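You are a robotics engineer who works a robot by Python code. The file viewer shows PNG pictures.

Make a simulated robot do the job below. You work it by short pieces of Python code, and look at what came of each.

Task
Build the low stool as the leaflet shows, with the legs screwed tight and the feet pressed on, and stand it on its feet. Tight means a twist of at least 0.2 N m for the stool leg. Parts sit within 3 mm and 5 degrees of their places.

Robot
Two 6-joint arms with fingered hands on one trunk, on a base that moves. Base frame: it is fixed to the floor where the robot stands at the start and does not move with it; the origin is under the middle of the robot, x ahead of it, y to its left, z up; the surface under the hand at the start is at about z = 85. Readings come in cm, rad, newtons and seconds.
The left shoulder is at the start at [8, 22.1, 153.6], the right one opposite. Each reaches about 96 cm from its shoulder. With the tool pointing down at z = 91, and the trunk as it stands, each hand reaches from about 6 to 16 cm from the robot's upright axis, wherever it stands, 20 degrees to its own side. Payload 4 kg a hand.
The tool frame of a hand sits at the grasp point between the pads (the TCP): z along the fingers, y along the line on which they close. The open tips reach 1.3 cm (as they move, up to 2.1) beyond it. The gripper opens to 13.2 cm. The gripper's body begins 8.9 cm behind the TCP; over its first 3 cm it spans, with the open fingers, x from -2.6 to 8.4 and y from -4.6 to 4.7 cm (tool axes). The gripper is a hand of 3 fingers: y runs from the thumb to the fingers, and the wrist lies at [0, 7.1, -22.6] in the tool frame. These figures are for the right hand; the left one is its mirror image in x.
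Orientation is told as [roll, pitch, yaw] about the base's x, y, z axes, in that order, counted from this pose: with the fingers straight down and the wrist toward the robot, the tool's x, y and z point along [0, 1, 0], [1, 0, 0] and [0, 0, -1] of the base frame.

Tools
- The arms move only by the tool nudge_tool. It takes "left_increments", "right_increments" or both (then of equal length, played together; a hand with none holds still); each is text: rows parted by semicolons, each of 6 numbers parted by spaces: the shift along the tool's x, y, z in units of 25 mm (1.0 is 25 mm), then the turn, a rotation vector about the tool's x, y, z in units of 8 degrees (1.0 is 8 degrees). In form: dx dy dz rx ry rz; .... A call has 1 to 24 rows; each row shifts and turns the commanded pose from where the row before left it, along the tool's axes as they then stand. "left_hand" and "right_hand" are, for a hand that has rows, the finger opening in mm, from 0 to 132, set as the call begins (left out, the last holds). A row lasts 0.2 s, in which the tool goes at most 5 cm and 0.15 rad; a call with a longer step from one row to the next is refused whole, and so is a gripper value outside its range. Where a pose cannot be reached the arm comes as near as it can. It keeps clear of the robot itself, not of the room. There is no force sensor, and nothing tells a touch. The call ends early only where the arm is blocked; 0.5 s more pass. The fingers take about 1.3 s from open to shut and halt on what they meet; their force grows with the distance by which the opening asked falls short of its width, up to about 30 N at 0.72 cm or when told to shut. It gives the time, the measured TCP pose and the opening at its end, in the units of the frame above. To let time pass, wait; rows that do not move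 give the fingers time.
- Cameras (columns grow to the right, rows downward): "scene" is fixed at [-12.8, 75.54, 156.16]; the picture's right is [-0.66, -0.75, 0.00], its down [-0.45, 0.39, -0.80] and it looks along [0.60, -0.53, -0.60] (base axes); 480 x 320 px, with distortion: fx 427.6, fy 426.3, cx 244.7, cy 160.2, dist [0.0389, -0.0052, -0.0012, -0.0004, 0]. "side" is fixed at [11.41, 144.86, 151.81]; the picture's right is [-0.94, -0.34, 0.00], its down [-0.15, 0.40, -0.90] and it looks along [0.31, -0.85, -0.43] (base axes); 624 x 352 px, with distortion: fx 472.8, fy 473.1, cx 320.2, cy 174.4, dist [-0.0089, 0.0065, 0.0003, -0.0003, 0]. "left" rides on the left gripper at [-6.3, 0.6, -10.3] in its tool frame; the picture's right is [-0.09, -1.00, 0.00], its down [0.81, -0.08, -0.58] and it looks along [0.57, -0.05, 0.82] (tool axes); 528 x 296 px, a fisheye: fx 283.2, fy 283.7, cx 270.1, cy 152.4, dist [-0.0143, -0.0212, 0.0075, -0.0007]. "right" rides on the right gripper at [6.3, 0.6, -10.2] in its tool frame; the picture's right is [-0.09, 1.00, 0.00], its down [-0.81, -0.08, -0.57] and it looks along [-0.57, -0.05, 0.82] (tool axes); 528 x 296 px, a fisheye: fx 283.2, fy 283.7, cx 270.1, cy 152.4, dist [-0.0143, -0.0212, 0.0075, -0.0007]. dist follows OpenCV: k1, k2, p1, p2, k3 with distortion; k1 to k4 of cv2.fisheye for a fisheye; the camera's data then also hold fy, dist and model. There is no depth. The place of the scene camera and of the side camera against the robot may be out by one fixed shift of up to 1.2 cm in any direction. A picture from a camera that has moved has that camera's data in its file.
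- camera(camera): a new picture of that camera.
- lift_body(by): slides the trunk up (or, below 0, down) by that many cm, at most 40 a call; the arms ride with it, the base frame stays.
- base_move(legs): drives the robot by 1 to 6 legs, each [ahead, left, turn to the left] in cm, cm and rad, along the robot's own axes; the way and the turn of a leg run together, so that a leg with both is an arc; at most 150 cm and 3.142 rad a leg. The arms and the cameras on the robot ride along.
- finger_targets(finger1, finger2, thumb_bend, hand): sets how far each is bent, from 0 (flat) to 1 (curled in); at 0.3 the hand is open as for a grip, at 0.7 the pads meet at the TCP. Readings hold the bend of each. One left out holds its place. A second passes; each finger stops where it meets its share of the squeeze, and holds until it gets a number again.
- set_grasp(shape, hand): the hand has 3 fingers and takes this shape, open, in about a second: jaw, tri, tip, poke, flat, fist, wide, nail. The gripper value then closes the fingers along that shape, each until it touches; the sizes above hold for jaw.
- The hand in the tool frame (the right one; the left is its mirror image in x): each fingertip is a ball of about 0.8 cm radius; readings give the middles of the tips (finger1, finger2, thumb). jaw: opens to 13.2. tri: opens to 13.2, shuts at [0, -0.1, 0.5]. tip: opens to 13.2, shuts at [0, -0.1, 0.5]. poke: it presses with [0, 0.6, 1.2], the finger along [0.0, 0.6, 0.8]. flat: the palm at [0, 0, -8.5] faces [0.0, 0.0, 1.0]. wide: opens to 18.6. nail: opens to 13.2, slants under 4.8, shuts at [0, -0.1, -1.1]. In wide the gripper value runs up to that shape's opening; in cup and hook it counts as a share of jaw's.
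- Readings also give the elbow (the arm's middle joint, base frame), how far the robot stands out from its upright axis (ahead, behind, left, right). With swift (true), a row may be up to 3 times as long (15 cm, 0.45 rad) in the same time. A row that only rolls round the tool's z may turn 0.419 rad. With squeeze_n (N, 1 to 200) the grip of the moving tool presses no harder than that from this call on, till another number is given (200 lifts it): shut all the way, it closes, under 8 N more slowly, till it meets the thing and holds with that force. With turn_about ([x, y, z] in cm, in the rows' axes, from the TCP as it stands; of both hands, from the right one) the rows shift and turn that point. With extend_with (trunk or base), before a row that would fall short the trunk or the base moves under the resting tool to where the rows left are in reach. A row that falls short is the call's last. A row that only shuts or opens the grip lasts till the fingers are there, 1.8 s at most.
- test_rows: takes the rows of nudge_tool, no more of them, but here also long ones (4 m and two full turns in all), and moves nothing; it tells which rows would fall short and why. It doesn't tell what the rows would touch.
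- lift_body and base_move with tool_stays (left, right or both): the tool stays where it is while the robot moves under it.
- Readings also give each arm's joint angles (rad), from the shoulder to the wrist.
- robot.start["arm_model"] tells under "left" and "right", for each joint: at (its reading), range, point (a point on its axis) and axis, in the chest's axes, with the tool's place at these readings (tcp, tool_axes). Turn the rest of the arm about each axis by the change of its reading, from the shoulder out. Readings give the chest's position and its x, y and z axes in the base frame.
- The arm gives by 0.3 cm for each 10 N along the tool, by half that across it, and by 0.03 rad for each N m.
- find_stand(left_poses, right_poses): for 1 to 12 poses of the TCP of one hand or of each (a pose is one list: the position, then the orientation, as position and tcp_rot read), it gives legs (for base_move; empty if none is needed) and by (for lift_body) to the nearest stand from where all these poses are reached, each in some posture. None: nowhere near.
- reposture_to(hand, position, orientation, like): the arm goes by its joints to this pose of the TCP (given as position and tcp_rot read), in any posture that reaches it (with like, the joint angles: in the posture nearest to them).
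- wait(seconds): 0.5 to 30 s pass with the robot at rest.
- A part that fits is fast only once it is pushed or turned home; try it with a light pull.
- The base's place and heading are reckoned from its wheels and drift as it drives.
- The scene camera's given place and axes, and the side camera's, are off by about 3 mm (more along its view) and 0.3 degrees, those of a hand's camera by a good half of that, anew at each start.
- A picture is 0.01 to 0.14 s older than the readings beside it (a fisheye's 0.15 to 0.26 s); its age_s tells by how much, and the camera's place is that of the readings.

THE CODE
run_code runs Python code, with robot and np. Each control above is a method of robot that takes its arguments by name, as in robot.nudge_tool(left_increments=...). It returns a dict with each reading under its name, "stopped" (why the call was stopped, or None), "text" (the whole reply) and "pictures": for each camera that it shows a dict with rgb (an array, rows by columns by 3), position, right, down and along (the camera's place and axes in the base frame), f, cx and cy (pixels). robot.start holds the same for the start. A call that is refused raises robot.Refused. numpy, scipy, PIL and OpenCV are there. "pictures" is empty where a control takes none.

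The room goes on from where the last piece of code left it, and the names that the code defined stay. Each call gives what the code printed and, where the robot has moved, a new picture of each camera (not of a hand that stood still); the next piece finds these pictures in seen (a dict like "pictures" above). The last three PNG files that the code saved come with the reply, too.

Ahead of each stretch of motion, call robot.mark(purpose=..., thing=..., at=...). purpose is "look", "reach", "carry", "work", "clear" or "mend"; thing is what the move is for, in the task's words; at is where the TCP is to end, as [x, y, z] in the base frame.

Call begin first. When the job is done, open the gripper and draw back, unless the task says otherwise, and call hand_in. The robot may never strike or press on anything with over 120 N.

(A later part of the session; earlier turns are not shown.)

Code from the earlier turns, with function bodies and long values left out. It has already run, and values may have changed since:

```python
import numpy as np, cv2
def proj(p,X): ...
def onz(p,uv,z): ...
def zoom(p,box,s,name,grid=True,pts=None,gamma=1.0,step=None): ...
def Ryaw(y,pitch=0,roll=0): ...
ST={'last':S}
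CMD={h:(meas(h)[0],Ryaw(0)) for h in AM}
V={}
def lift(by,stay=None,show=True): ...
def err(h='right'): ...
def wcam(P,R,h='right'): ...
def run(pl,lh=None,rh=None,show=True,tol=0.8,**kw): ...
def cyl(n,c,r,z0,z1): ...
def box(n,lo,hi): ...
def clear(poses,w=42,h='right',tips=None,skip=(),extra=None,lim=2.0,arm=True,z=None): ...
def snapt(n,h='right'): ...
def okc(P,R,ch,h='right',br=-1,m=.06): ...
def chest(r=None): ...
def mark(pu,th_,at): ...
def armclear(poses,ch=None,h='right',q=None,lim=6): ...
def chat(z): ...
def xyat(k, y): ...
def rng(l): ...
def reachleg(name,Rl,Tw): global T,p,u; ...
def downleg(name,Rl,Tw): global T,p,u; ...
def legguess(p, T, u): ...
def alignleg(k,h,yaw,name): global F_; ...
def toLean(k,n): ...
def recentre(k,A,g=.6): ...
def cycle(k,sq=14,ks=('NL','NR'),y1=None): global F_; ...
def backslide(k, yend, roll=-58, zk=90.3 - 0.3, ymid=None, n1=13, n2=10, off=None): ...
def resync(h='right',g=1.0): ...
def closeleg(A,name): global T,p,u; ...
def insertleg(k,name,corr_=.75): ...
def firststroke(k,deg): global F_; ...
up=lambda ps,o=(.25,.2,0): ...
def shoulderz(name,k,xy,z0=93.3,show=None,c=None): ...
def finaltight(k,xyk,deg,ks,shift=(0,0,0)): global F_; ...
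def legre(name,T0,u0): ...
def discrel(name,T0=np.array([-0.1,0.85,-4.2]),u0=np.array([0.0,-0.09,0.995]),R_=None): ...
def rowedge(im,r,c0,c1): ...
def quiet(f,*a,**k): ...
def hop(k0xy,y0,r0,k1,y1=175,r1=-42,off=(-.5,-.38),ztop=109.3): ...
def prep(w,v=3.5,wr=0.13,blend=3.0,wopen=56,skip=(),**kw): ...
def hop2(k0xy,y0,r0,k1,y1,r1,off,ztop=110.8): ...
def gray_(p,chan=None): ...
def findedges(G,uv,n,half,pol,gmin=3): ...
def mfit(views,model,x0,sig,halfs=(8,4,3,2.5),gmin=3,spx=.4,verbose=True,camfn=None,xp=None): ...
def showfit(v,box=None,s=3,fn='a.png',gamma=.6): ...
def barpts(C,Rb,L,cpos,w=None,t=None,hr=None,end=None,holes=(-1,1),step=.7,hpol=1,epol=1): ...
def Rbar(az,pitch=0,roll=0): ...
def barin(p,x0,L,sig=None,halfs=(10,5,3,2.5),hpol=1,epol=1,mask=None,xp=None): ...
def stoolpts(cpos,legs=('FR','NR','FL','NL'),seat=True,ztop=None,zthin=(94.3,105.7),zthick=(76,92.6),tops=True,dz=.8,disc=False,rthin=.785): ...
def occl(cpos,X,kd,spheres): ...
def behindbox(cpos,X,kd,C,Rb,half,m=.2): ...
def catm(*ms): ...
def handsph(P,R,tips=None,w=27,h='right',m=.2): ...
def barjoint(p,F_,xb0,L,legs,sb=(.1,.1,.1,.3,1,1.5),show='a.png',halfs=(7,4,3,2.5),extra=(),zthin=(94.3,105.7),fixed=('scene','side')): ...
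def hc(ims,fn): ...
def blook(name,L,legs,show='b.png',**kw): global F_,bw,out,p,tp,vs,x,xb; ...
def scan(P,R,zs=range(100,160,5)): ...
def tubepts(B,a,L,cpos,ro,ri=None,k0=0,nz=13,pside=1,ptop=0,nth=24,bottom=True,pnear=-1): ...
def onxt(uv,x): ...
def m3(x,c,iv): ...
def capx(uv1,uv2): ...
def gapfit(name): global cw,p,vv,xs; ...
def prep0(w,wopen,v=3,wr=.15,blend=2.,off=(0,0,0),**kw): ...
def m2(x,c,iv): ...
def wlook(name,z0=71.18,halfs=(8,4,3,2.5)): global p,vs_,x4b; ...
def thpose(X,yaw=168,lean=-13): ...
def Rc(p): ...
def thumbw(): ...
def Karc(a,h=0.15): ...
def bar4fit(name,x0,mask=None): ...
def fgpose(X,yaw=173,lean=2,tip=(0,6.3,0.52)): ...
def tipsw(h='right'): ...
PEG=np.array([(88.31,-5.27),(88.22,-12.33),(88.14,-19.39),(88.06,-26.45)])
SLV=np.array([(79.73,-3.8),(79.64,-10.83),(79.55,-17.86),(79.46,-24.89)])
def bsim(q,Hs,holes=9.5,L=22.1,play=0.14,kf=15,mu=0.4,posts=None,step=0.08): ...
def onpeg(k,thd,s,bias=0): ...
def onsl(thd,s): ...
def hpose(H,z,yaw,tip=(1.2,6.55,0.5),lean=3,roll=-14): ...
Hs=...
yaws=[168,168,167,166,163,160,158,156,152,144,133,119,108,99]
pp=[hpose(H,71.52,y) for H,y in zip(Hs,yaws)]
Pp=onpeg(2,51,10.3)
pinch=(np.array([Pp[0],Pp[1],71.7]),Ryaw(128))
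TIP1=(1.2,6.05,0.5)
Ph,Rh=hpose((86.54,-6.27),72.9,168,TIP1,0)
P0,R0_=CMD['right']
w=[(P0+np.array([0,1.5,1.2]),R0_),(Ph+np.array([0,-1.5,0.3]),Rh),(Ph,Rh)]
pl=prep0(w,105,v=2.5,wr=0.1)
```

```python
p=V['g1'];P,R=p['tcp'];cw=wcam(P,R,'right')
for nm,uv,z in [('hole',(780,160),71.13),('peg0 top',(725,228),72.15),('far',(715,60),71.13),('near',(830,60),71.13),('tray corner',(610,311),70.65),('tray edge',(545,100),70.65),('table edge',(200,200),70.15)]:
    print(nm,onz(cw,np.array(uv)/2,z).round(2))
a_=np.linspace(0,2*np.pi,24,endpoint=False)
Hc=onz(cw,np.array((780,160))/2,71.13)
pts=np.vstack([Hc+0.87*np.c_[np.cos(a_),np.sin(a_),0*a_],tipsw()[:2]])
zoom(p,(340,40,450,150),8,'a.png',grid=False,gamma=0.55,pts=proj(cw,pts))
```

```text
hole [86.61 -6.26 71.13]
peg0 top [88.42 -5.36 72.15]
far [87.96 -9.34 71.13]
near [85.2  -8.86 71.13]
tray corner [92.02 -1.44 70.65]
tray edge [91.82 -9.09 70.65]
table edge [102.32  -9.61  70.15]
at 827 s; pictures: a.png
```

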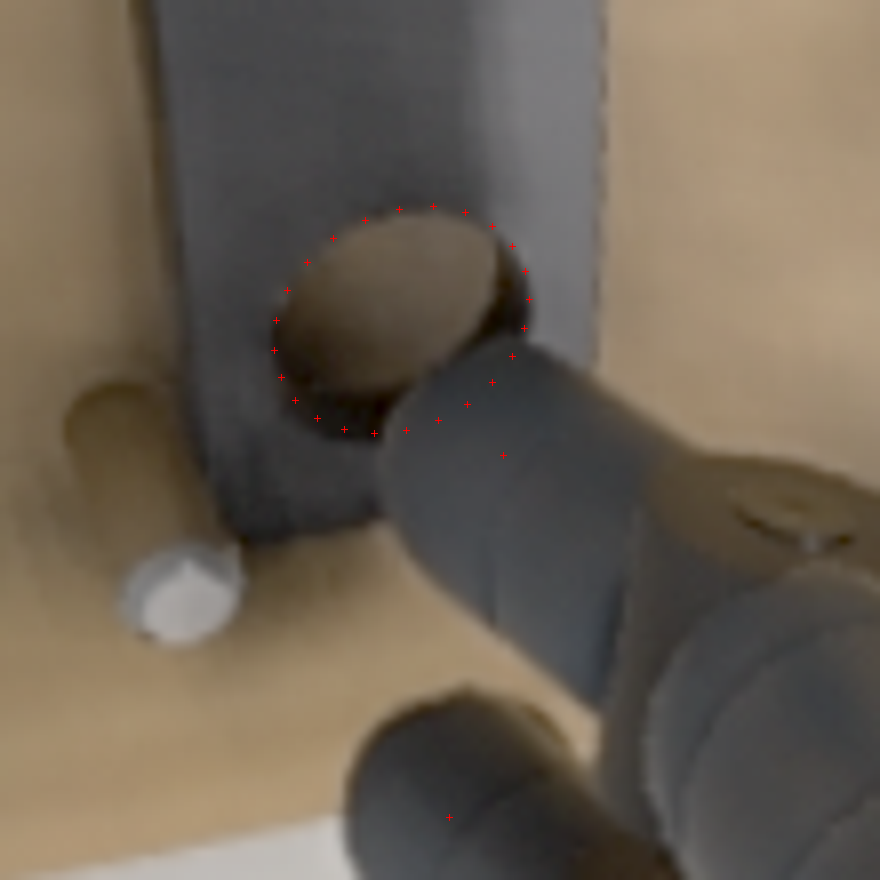

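```python
TIP1=(1.21,5.98,0.53)
def hrows(Hs,yaws,z=71.4,off=(0.1,0.0),v=1.2):
    w=[hpose(np.array(H)+off,z,y,TIP1,0) for H,y in zip(Hs,yaws)]
    return w
w0=[hpose((86.66,-6.15),72.0,168,TIP1,0),hpose((86.66,-6.15),71.4,168,TIP1,0),hpose((86.66,-6.2),71.4,168,TIP1,0)]
w1=hrows([(86.55,-6.9),(86.55,-7.8),(86.62,-8.6),onpeg(1,7,3.1,0.25),onpeg(1,13,2.9,0.35),onpeg(1,18,2.7,0.4)],[168,168,168,167,166.5,166])
pl=w0+w1
clear(pl,104,skip=('b4','tray'))
r=run({'right':pl})
print(ST['last']['right_fingertips'],tipsw().round(2))
snapt('g2'); zoom(V['g2'],(0,0,528,296),2,'a.png',grid=False,gamma=0.7)
```

```text
clear: [('peg0', (0.06, 4, (-1.2, 6.0, 0.5))), ('table', (0.43, 1, (1.2, 6.0, 0.5))), ('peg1', (1.65, 8, (1.2, 6.1, -0.6)))]
right [93.596 -9.687 72.37 ] [-13.923  -0.344 165.735] err [-0.32   0.086  0.163] [ 0.009  0.352 -0.265] w 10.43 chestz 114.95 t 829.6
[[1.24, 6.48, 0.5], [-1.22, 5.97, 0.53], [-0.04, -6.14, 0.39]] [[ 87.04  -9.14  71.63]
 [ 88.13  -6.94  72.18]
 [ 99.58 -11.07  71.96]]
at 830 s; pictures: scene, right, side, a.png
```

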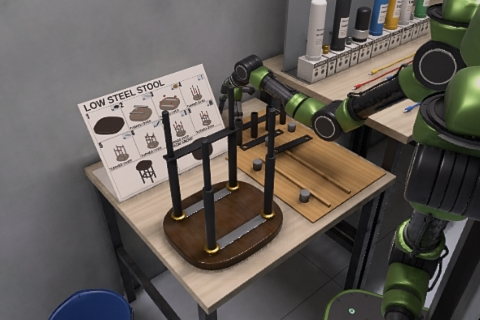

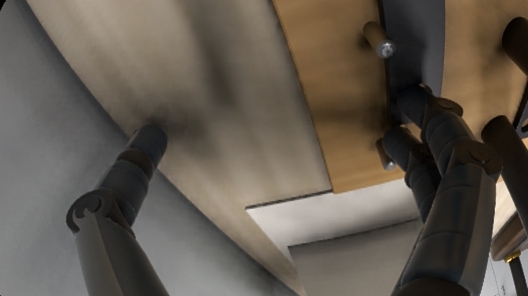

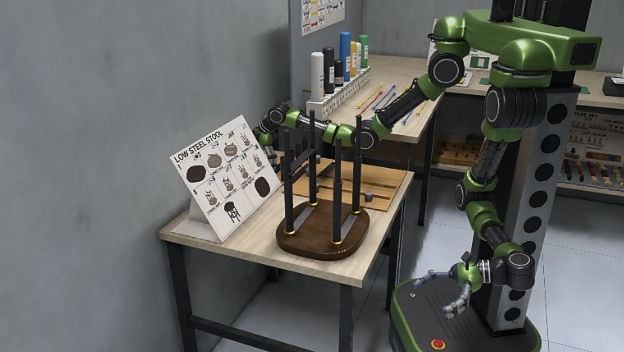

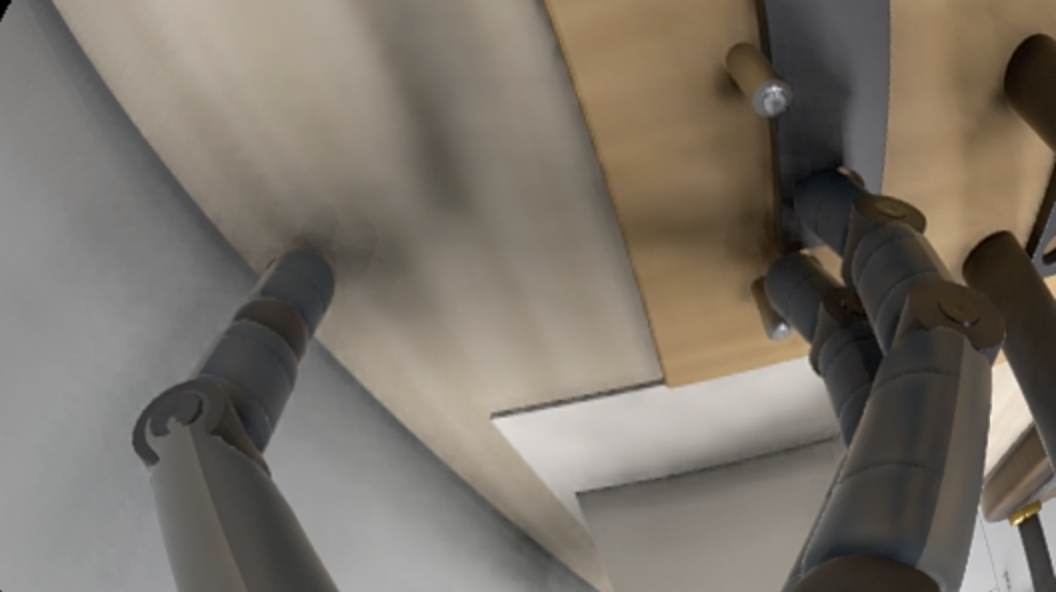

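```python
def edges(name,pairs,z=71.13):
    p=V[name];cw=wcam(*p['tcp'],'right')
    for nm,pts in pairs:
        X=np.array([onz(cw,np.array(uv)/2,z) for uv in pts])
        d=X[-1]-X[0]
        print(nm,X[:,:2].round(2).tolist(),'th %.1f'%np.degrees(np.arctan2(d[0],d[1])))
edges('g2',[('left',[(889,5),(889,90),(883,170)]),('right',[(764,5),(779,150),(782,240)])])
cw=wcam(*V['g2']['tcp'],'right');print(onz(cw,np.array((772,99))/2,72.15))
zoom(V['g2'],(350,0,470,170),6,'a.png',grid=False,gamma=0.5,pts=proj(cw,tipsw()[:2]))
ps=seen['scene']
zoom(ps,(235,95,320,160),10,'b.png',grid=False,gamma=0.6)
```

```text
left [[85.11, -13.28], [85.14, -11.21], [85.19, -8.94]] th 1.0
right [[87.91, -13.69], [87.97, -10.23], [88.02, -7.4]] th 1.0
[ 88.335 -12.242  72.15 ]
at 830 s; pictures: a.png, b.png
```

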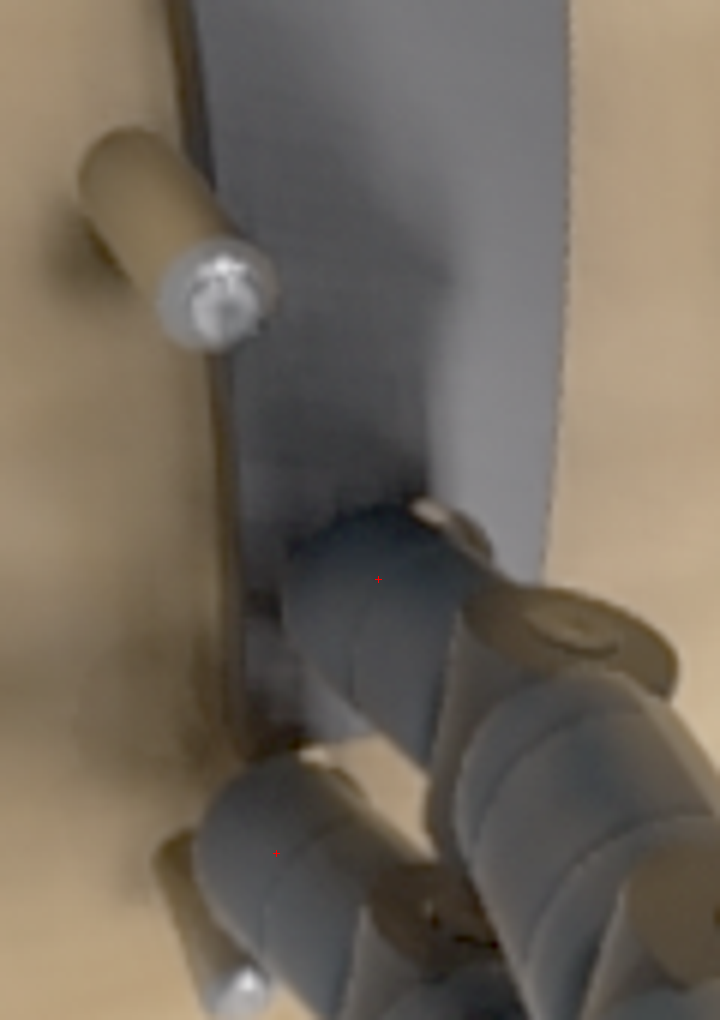

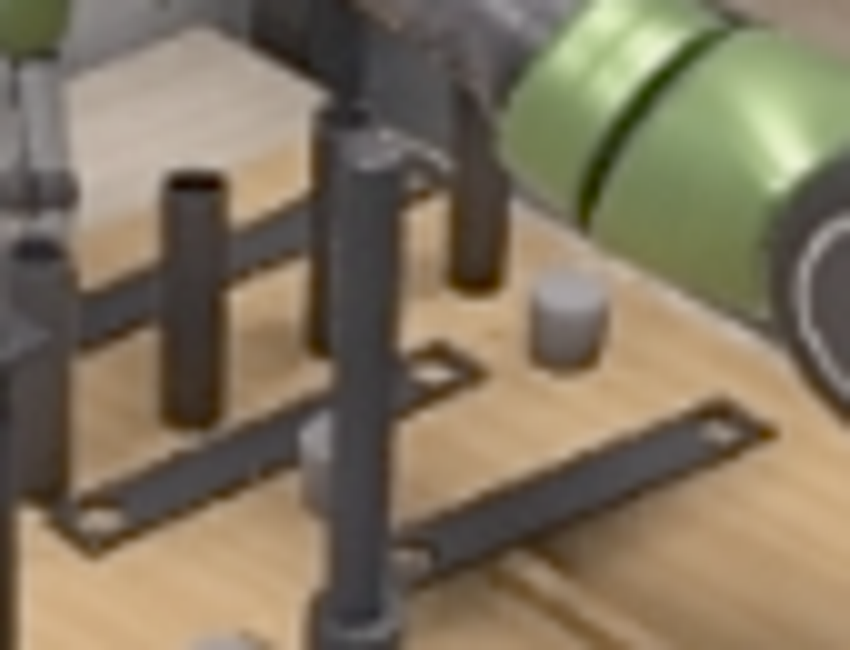

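```python
P0,R0_=CMD['right']
pl=[(P0+np.array(d),R0_) for d in [(0,0.1,-0.3),(0.3,0.1,-0.35),(0.55,0.1,-0.35)]]
r=run({'right':pl})
print(ST['last']['right_fingertips'],tipsw().round(2))
snapt('g3'); zoom(V['g3'],(0,0,528,296),2,'a.png',grid=False,gamma=0.7)
```

```text
right [94.016 -9.686 72.15 ] [-13.751  -0.917 165.563] err [-0.45  -0.013  0.293] [-0.016  0.95  -0.435] w 10.29 chestz 114.89 t 830.8
[[1.21, 6.43, 0.37], [-1.22, 5.97, 0.53], [-0.04, -6.14, 0.39]] [[ 87.51  -9.13  71.61]
 [ 88.56  -6.93  72.02]
 [ 99.99 -11.09  71.68]]
at 831 s; pictures: scene, right, side, a.png
```

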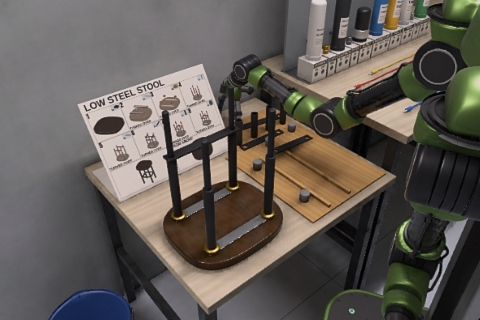

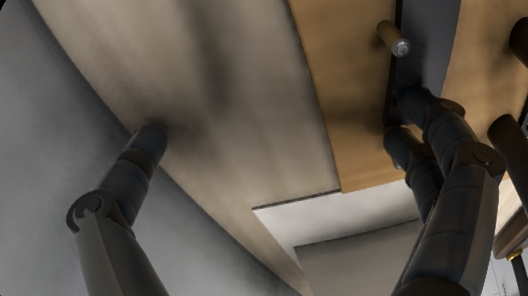

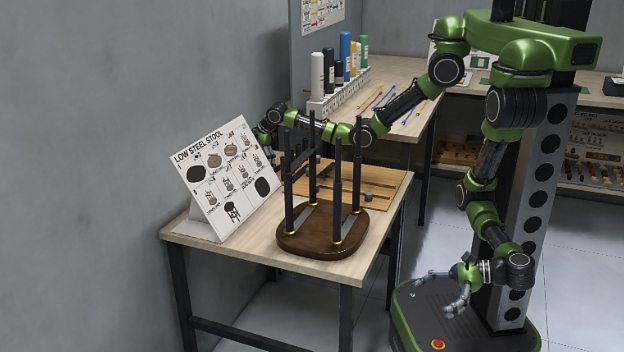

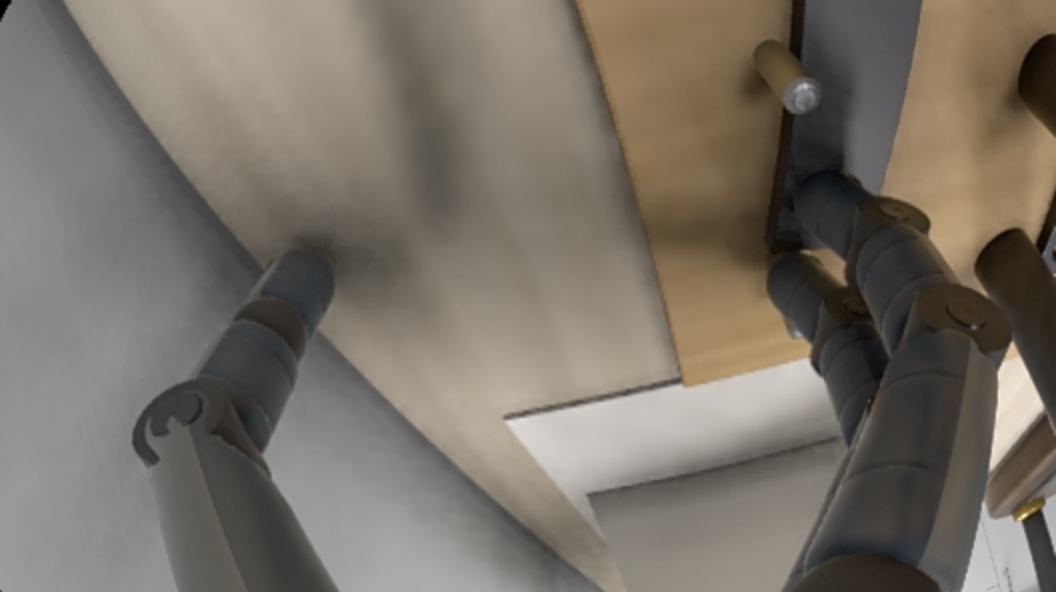

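```python
edges('g3',[('left',[(921,5),(906,100),(885,180)]),('right',[(804,5),(789,140),(777,240)])])
cw=wcam(*V['g3']['tcp'],'right');print(onz(cw,np.array((802,96))/2,72.15))
zoom(V['g3'],(350,0,470,170),6,'a.png',grid=False,gamma=0.5,pts=proj(cw,tipsw()[:2]))
zoom(seen['scene'],(235,95,320,160),10,'b.png',grid=False,gamma=0.6)
```

```text
left [[84.75, -13.23], [85.13, -10.93], [85.6, -8.7]] th 10.6
right [[87.55, -13.59], [88.17, -10.54], [88.62, -7.61]] th 10.2
[ 88.195 -12.254  72.15 ]
at 831 s; pictures: a.png, b.png
```

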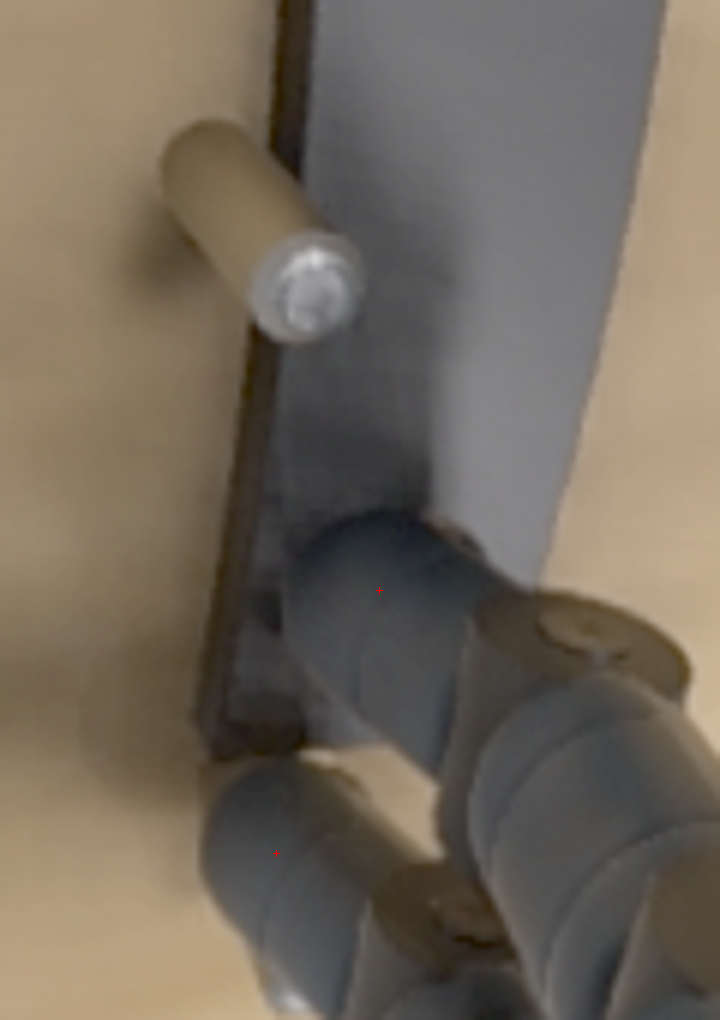

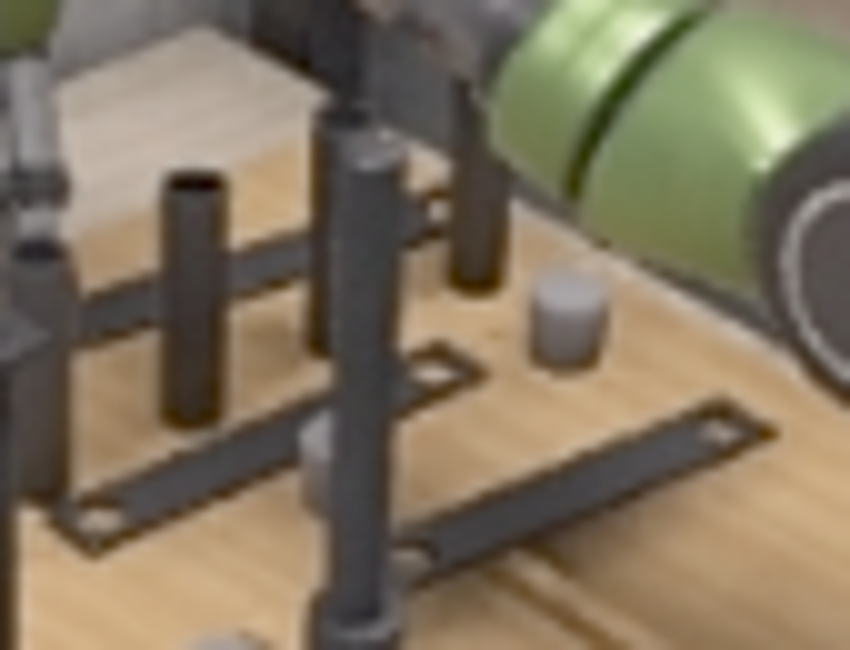

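```python
Hs=[onpeg(1,18,2.0,1.0),onpeg(1,18,1.0,0.85),onpeg(1,18,0,0.65),onpeg(1,18,-1.0,0.4),onpeg(1,18,-2.0,0.15),onpeg(1,18,-2.9,0.1),onpeg(1,18,-3.6,0.2)]
pl=hrows(Hs,[165,164.5,164,163.5,163,162,161],z=71.22,off=(0.05,0))
print(np.round(Hs,2).tolist())
clear(pl,104,skip=('b4','tray','table'))
r=run({'right':pl})
print(ST['last']['right_fingertips'],tipsw().round(2))
snapt('g4'); zoom(V['g4'],(0,0,528,296),2,'a.png',grid=False,gamma=0.7)
zoom(seen['scene'],(235,95,320,160),10,'b.png',grid=False,gamma=0.6)
```

```text
[[88.12, -10.19], [87.66, -11.1], [87.16, -11.99], [86.62, -12.86], [86.07, -13.73], [85.75, -14.58], [85.62, -15.27]]
clear: [('peg1', (-0.08, 2, (1.2, 6.0, 0.5))), ('peg0', (1.47, 0, (-1.2, 6.0, 0.5)))]
right [ 91.813 -16.082  72.64 ] [-13.694  -0.688 160.75 ] err [0.144 0.148 0.613] [-0.064  0.75  -0.248] w 10.01 chestz 115.1 t 832.8
[[1.18, 5.2, 0.63], [-1.22, 5.97, 0.53], [-0.04, -6.14, 0.39]] [[ 86.57 -15.31  71.81]
 [ 86.61 -12.88  72.49]
 [ 97.65 -17.98  72.2 ]]
at 833 s; pictures: scene, right, side, a.png, b.png
```

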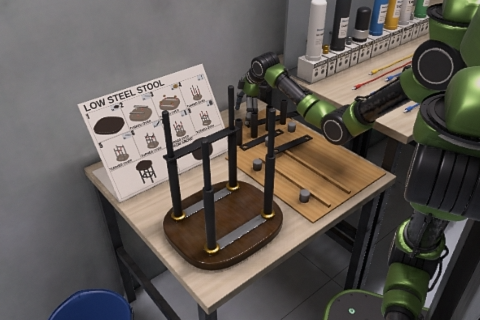

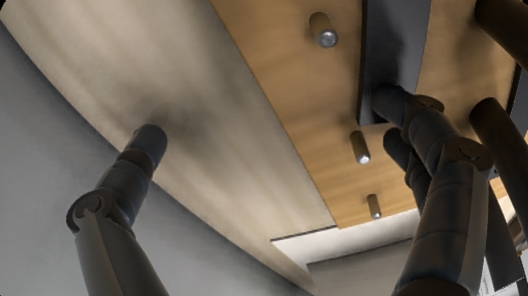

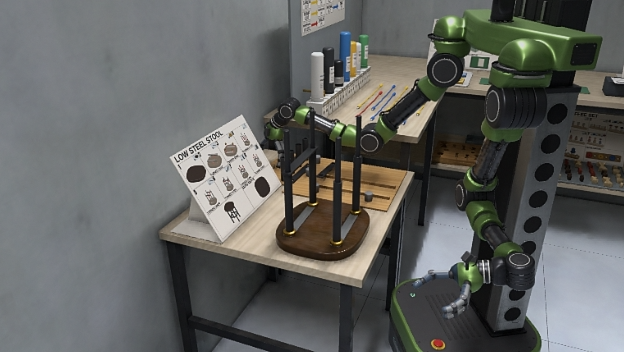

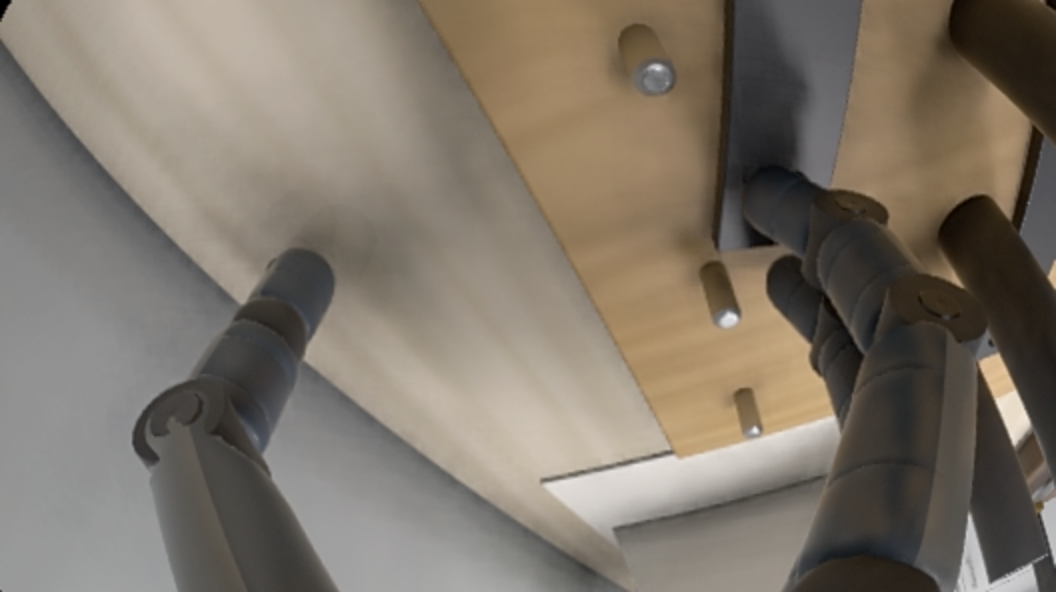

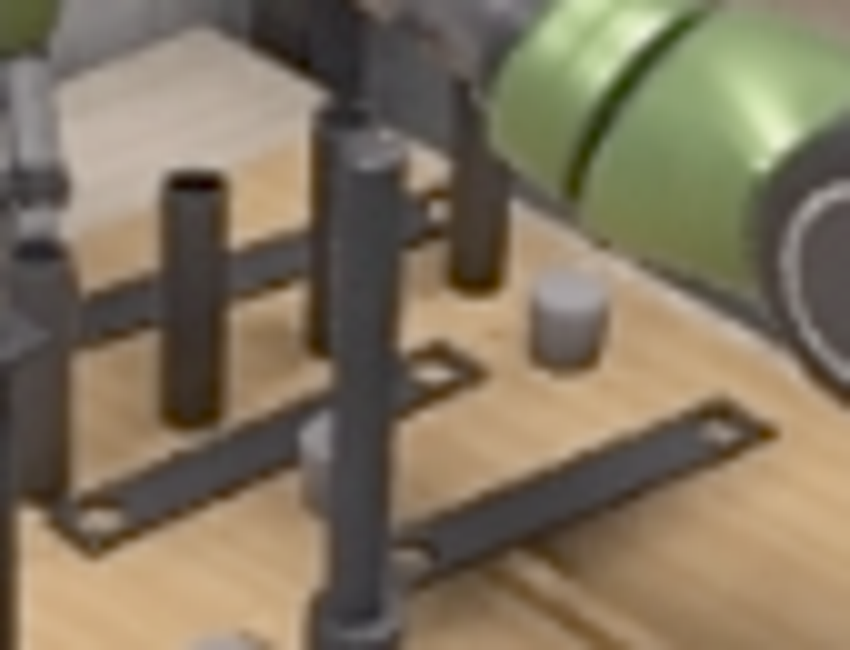

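```python
edges('g4',[('left',[(861,5),(846,110),(834,180)]),('right',[(735,5),(727,130),(720,247)]),('end',[(720,249),(770,246)])])
cw=wcam(*V['g4']['tcp'],'right');print([onz(cw,np.array(uv)/2,72.15).round(2) for uv in [(655,77),(727,317),(752,431)]])
a=np.radians(18.5);d_=np.array([np.sin(a),np.cos(a),0]);n_=np.array([np.cos(a),-np.sin(a),0])
cr=onz(cw,np.array((720,248))/2,71.13);Hc=cr-1.55*d_-1.41*n_;print('hole',Hc)
pts=np.vstack([Hc+0.87*np.c_[np.cos(a_),np.sin(a_),0*a_],tipsw()[:2]])
zoom(V['g4'],(330,30,450,170),6,'a.png',grid=False,gamma=0.5,pts=proj(cw,pts))
zoom(seen['scene'],(235,95,320,160),10,'b.png',grid=False,gamma=0.6)
```

```text
left [[83.55, -18.89], [84.27, -16.41], [84.76, -14.47]] th 15.3
right [[86.28, -19.6], [87.15, -16.85], [88.05, -13.46]] th 16.1
end [[88.06, -13.39], [86.74, -12.91]] th -70.1
[array([ 88.29, -19.19,  72.15]), array([ 88.4 , -11.91,  72.15]), array([88.54, -4.66, 72.15])]
hole [ 86.224 -14.45   71.13 ]
at 833 s; pictures: a.png, b.png
```

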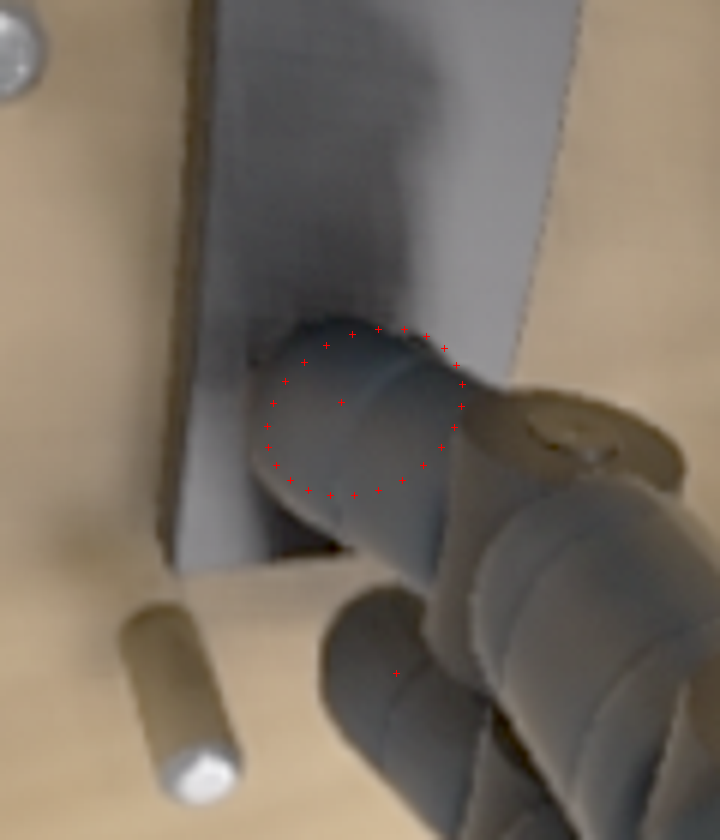

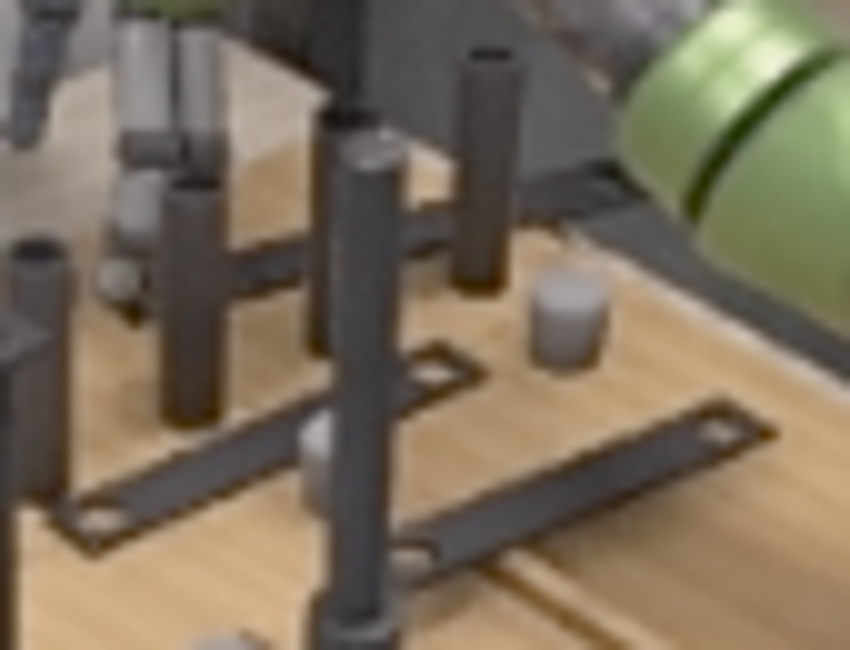

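```python
Hs=[(86.1,-15.55),(86.9,-15.85),(87.7,-16.05),(88.5,-16.2),onpeg(2,32,3.3,0.95),onpeg(2,32,3.3,1.15)]
pl=hrows(Hs,[160,158,156,154,152,151],z=71.42,off=(0.05,0))
print(np.round(Hs,2).tolist())
clear(pl,104,skip=('b4','tray','table'))
r=run({'right':pl})
print(ST['last']['right_fingertips'],tipsw().round(2))
snapt('g5'); zoom(V['g5'],(0,0,528,296),2,'a.png',grid=False,gamma=0.7)
zoom(robot.camera(camera='scene')['pictures']['scene'],(235,95,320,160),10,'b.png',grid=False,gamma=0.6)
```

```text
[[86.1, -15.55], [86.9, -15.85], [87.7, -16.05], [88.5, -16.2], [89.2, -16.16], [89.37, -16.27]]
clear: [('peg1', (0.2, 1, (-1.2, 6.0, 0.5))), ('wall', (1.65, 5, (0.0, -6.0, 0.4))), ('peg2', (1.85, 3, (1.2, 6.1, -0.6)))]
right [ 94.988 -18.064  72.21 ] [-13.808  -0.802 150.952] err [-0.17   0.189 -0.017] [ 0.222  0.794 -0.046] w 10.34 chestz 115.04 t 834.6
[[1.19, 6.38, 0.31], [-1.22, 5.97, 0.53], [-0.04, -6.14, 0.39]] [[ 88.88 -15.91  71.71]
 [ 90.4  -14.02  72.07]
 [100.41 -20.93  71.75]]
at 835 s; pictures: scene, right, side, a.png, b.png
```

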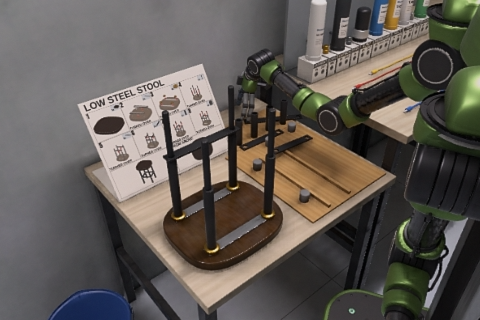

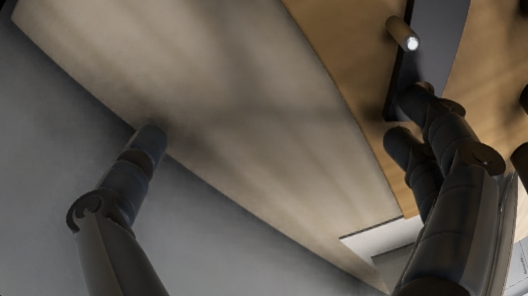

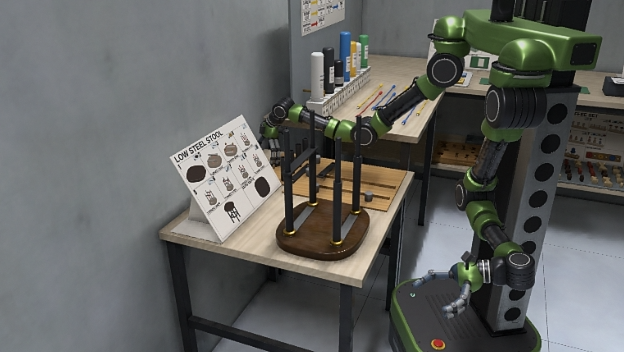

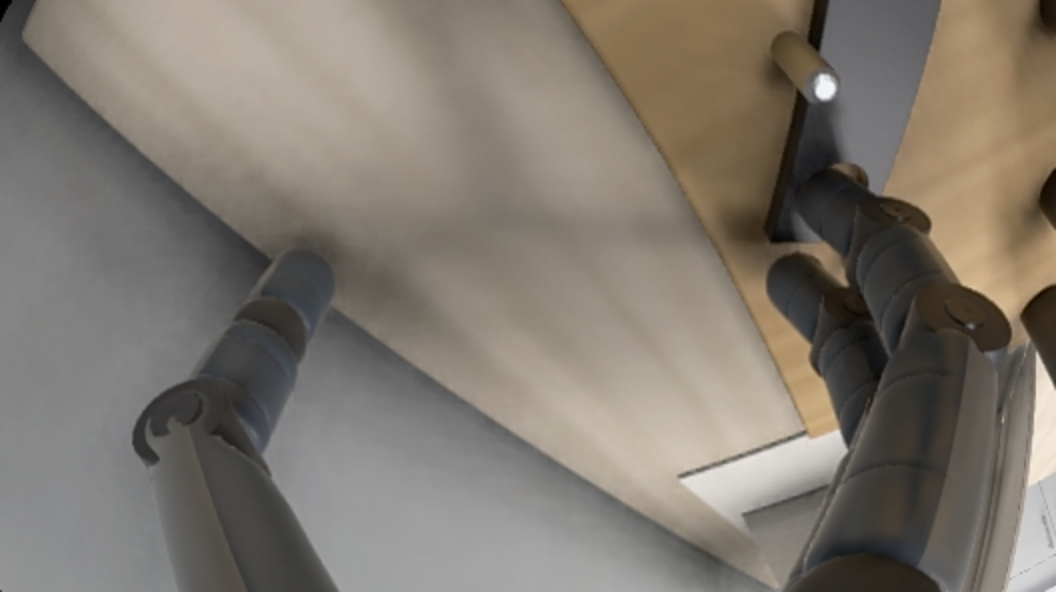

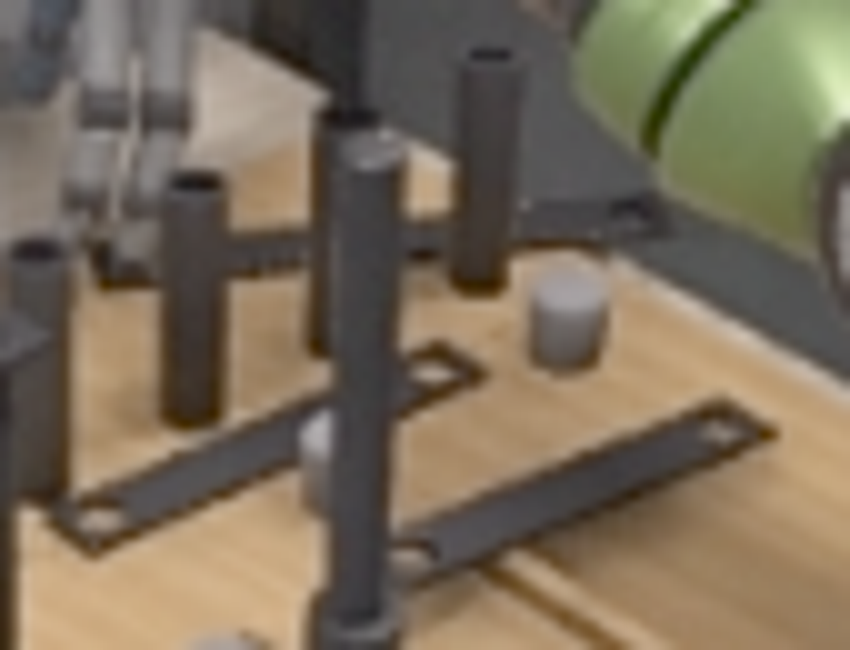

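```python
edges('g5',[('left',[(941,5),(916,105),(886,187)]),('right',[(828,5),(803,130),(777,238)]),('end',[(777,240),(820,243)])])
cw=wcam(*V['g5']['tcp'],'right');print([onz(cw,np.array(uv)/2,72.15).round(2) for uv in [(823,87)]], onz(cw,np.array((790,48))/2,70.65))
print([onz(cw,np.array(uv)/2,70.65).round(2) for uv in [(563,3),(660,155),(740,300),(808,437)]])
print([onz(cw,np.array(uv)/2,70.15).round(2) for uv in [(24,40),(200,200),(450,390)]])
zoom(V['g5'],(370,0,490,170),6,'a.png',grid=False,gamma=0.5,pts=proj(cw,tipsw()[:2]))
```

```text
left [[84.58, -18.94], [85.82, -16.73], [87.09, -14.69]] th 30.6
right [[87.25, -19.97], [88.73, -17.46], [90.28, -14.71]] th 29.9
end [[90.3, -14.64], [89.26, -13.83]] th -52.1
[array([ 88.24, -19.03,  72.15])] [ 88.24  -19.154  70.65 ]
[array([ 91.72, -22.25,  70.65]), array([ 91.83, -18.19,  70.65]), array([ 91.96, -12.42,  70.65]), array([92.09, -1.08, 70.65])]
[array([101.65, -30.88,  70.15]), array([101.77, -23.83,  70.15]), array([102.04, -13.32,  70.15])]
at 835 s; pictures: a.png
```

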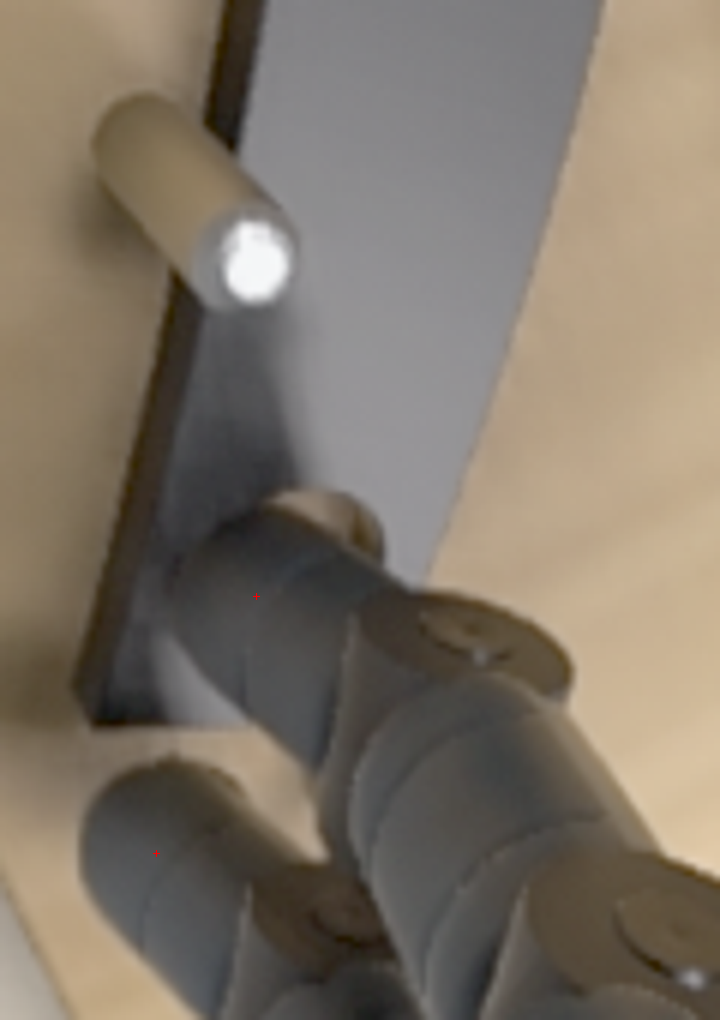

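```python
Hs=[onpeg(2,32,3.5,1.25),onpeg(2,32,4.1,1.35),onpeg(2,32,4.8,1.35),onpeg(2,32,5.6,1.2),onpeg(2,32,6.5,1.0)]
pl=hrows(Hs,[149,146,143,140,137],z=71.15,off=(0.1,0.1))
clear(pl,104,skip=('b4','tray','table'))
r=run({'right':pl})
print(ST['last']['right_fingertips'],tipsw().round(2))
snapt('g6'); zoom(V['g6'],(0,0,528,296),2,'a.png',grid=False,gamma=0.7)
zoom(robot.camera(camera='scene')['pictures']['scene'],(225,95,320,160),10,'b.png',grid=False,gamma=0.6)
```

```text
clear: [('wall', (1.42, 2, (0.0, -6.0, 0.4))), ('peg1', (1.54, 4, (1.2, 6.2, -1.1)))]
right [ 95.685 -16.972  72.43 ] [-13.121  -0.917 138.004] err [-0.441 -0.284  0.473] [-0.029  1.27   1.011] w 10.27 chestz 115.03 t 836.3
[[1.24, 5.88, 0.46], [-1.22, 5.97, 0.53], [-0.04, -6.14, 0.39]] [[ 90.57 -13.85  71.79]
 [ 92.12 -12.    72.29]
 [100.33 -20.98  71.96]]
at 836 s; pictures: scene, right, side, a.png, b.png
```

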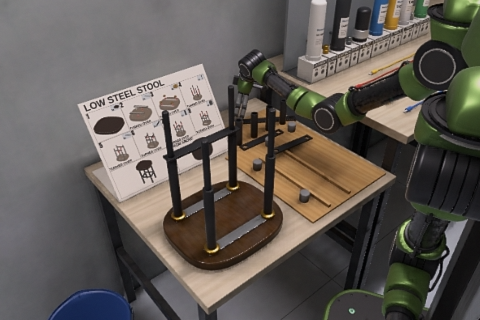

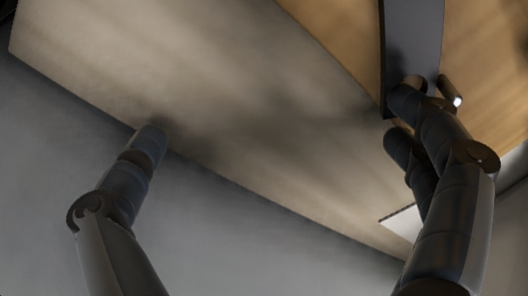

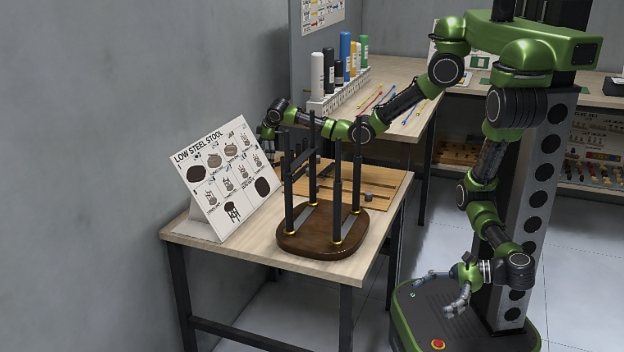

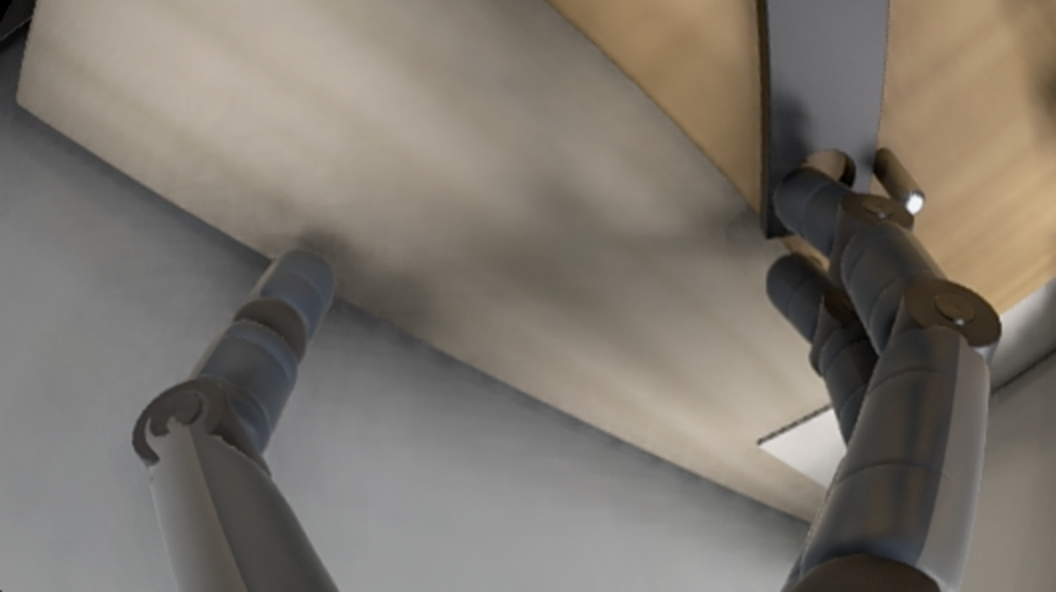

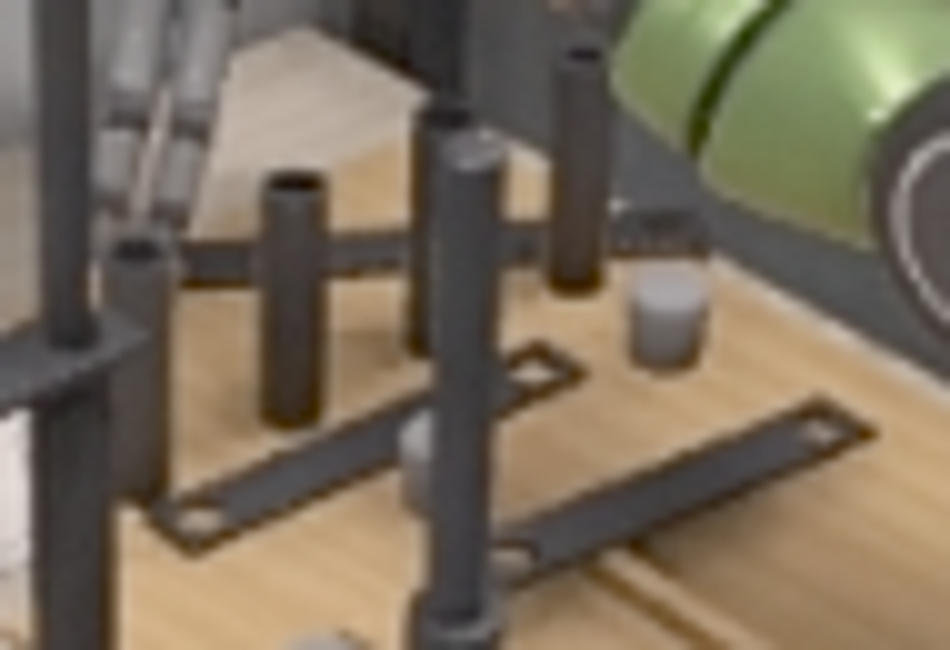

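```python
edges('g6',[('left',[(889,5),(884,100),(872,175)]),('right',[(766,5),(769,130),(773,225)])])
cw=wcam(*V['g6']['tcp'],'right');print([onz(cw,np.array(uv)/2,72.15).round(2) for uv in [(914,202)]], onz(cw,np.array((884,157))/2,70.65))
print([onz(cw,np.array(uv)/2,70.65).round(2) for uv in [(548,3),(660,105),(750,205)]])
Hc=onz(cw,np.array((821,175))/2,71.13);print(Hc)
pts=np.vstack([Hc+0.87*np.c_[np.cos(a_),np.sin(a_),0*a_],tipsw()[:2]])
zoom(V['g6'],(360,30,480,170),6,'a.png',grid=False,gamma=0.5,pts=proj(cw,pts))
```

```text
left [[86.42, -16.06], [87.66, -14.07], [88.88, -12.31]] th 33.3
right [[88.72, -17.75], [90.33, -15.34], [91.73, -12.88]] th 31.7
[array([ 88.34, -11.77,  72.15])] [ 88.298 -12.074  70.65 ]
[array([ 91.79, -20.46,  70.65]), array([ 91.81, -17.22,  70.65]), array([ 91.93, -13.44,  70.65])]
[ 89.99  -13.335  71.13 ]
at 836 s; pictures: a.png
```

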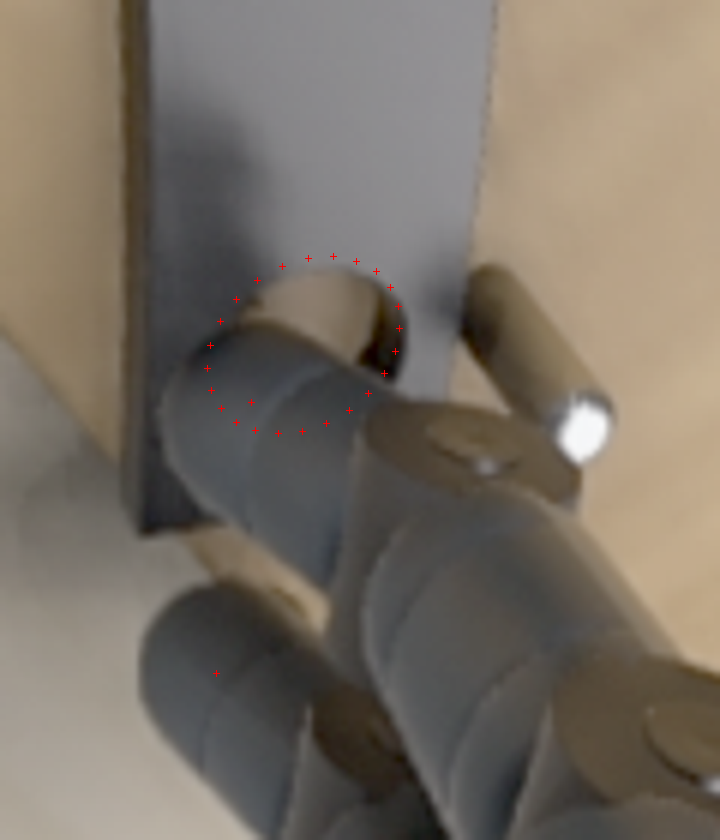

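```python
Hs=[onpeg(2,32.5,6.3,0.4),onpeg(2,32.5,6.6,0.1),onpeg(2,32.5,7.5,0.1),onpeg(2,32.5,8.7,0.1),onpeg(2,32.5,10,0.1),onpeg(2,32.5,11.2,0.1),onpeg(2,32.5,12.2,0.1),onpeg(2,33,12.8,0.15)]
ys=[137,136,134,131,127,123,120,118]
zs=[71.3,71.25,71.25,71.25,71.25,71.15,71.0,70.95]
pl=[hpose(np.array(H)+(0.1,0.3),z,y,TIP1,0) for H,y,z in zip(Hs,ys,zs)]
print([okc(P,R,chest()) is not None for P,R in pl])
clear(pl,104,skip=('b4','tray','table'),lim=3)
r=run({'right':pl})
print(ST['last']['right_fingertips'],tipsw().round(2))
snapt('g7'); zoom(V['g7'],(0,0,528,296),2,'a.png',grid=False,gamma=0.7)
zoom(robot.camera(camera='scene')['pictures']['scene'],(205,95,320,160),9,'b.png',grid=False,gamma=0.6)
```

```text
[True, True, True, True, True, True, True, True]
clear: [('peg1', (0.7, 1, (1.2, 6.1, -0.6))), ('wall', (1.63, 7, (0.0, -6.0, 0.4)))]
right [ 97.353 -12.378  71.74 ] [-13.636   0.172 118.294] err [-0.239 -0.11  -0.017] [-0.323  0.24   0.293] w 10.27 chestz 115.08 t 838.5
[[1.23, 5.73, 0.56], [-1.23, 6.17, 0.47], [-0.04, -6.14, 0.39]] [[ 93.7   -7.84  70.89]
 [ 95.58  -6.33  71.55]
 [100.38 -17.72  71.39]]
at 838 s; pictures: scene, right, side, a.png, b.png
```

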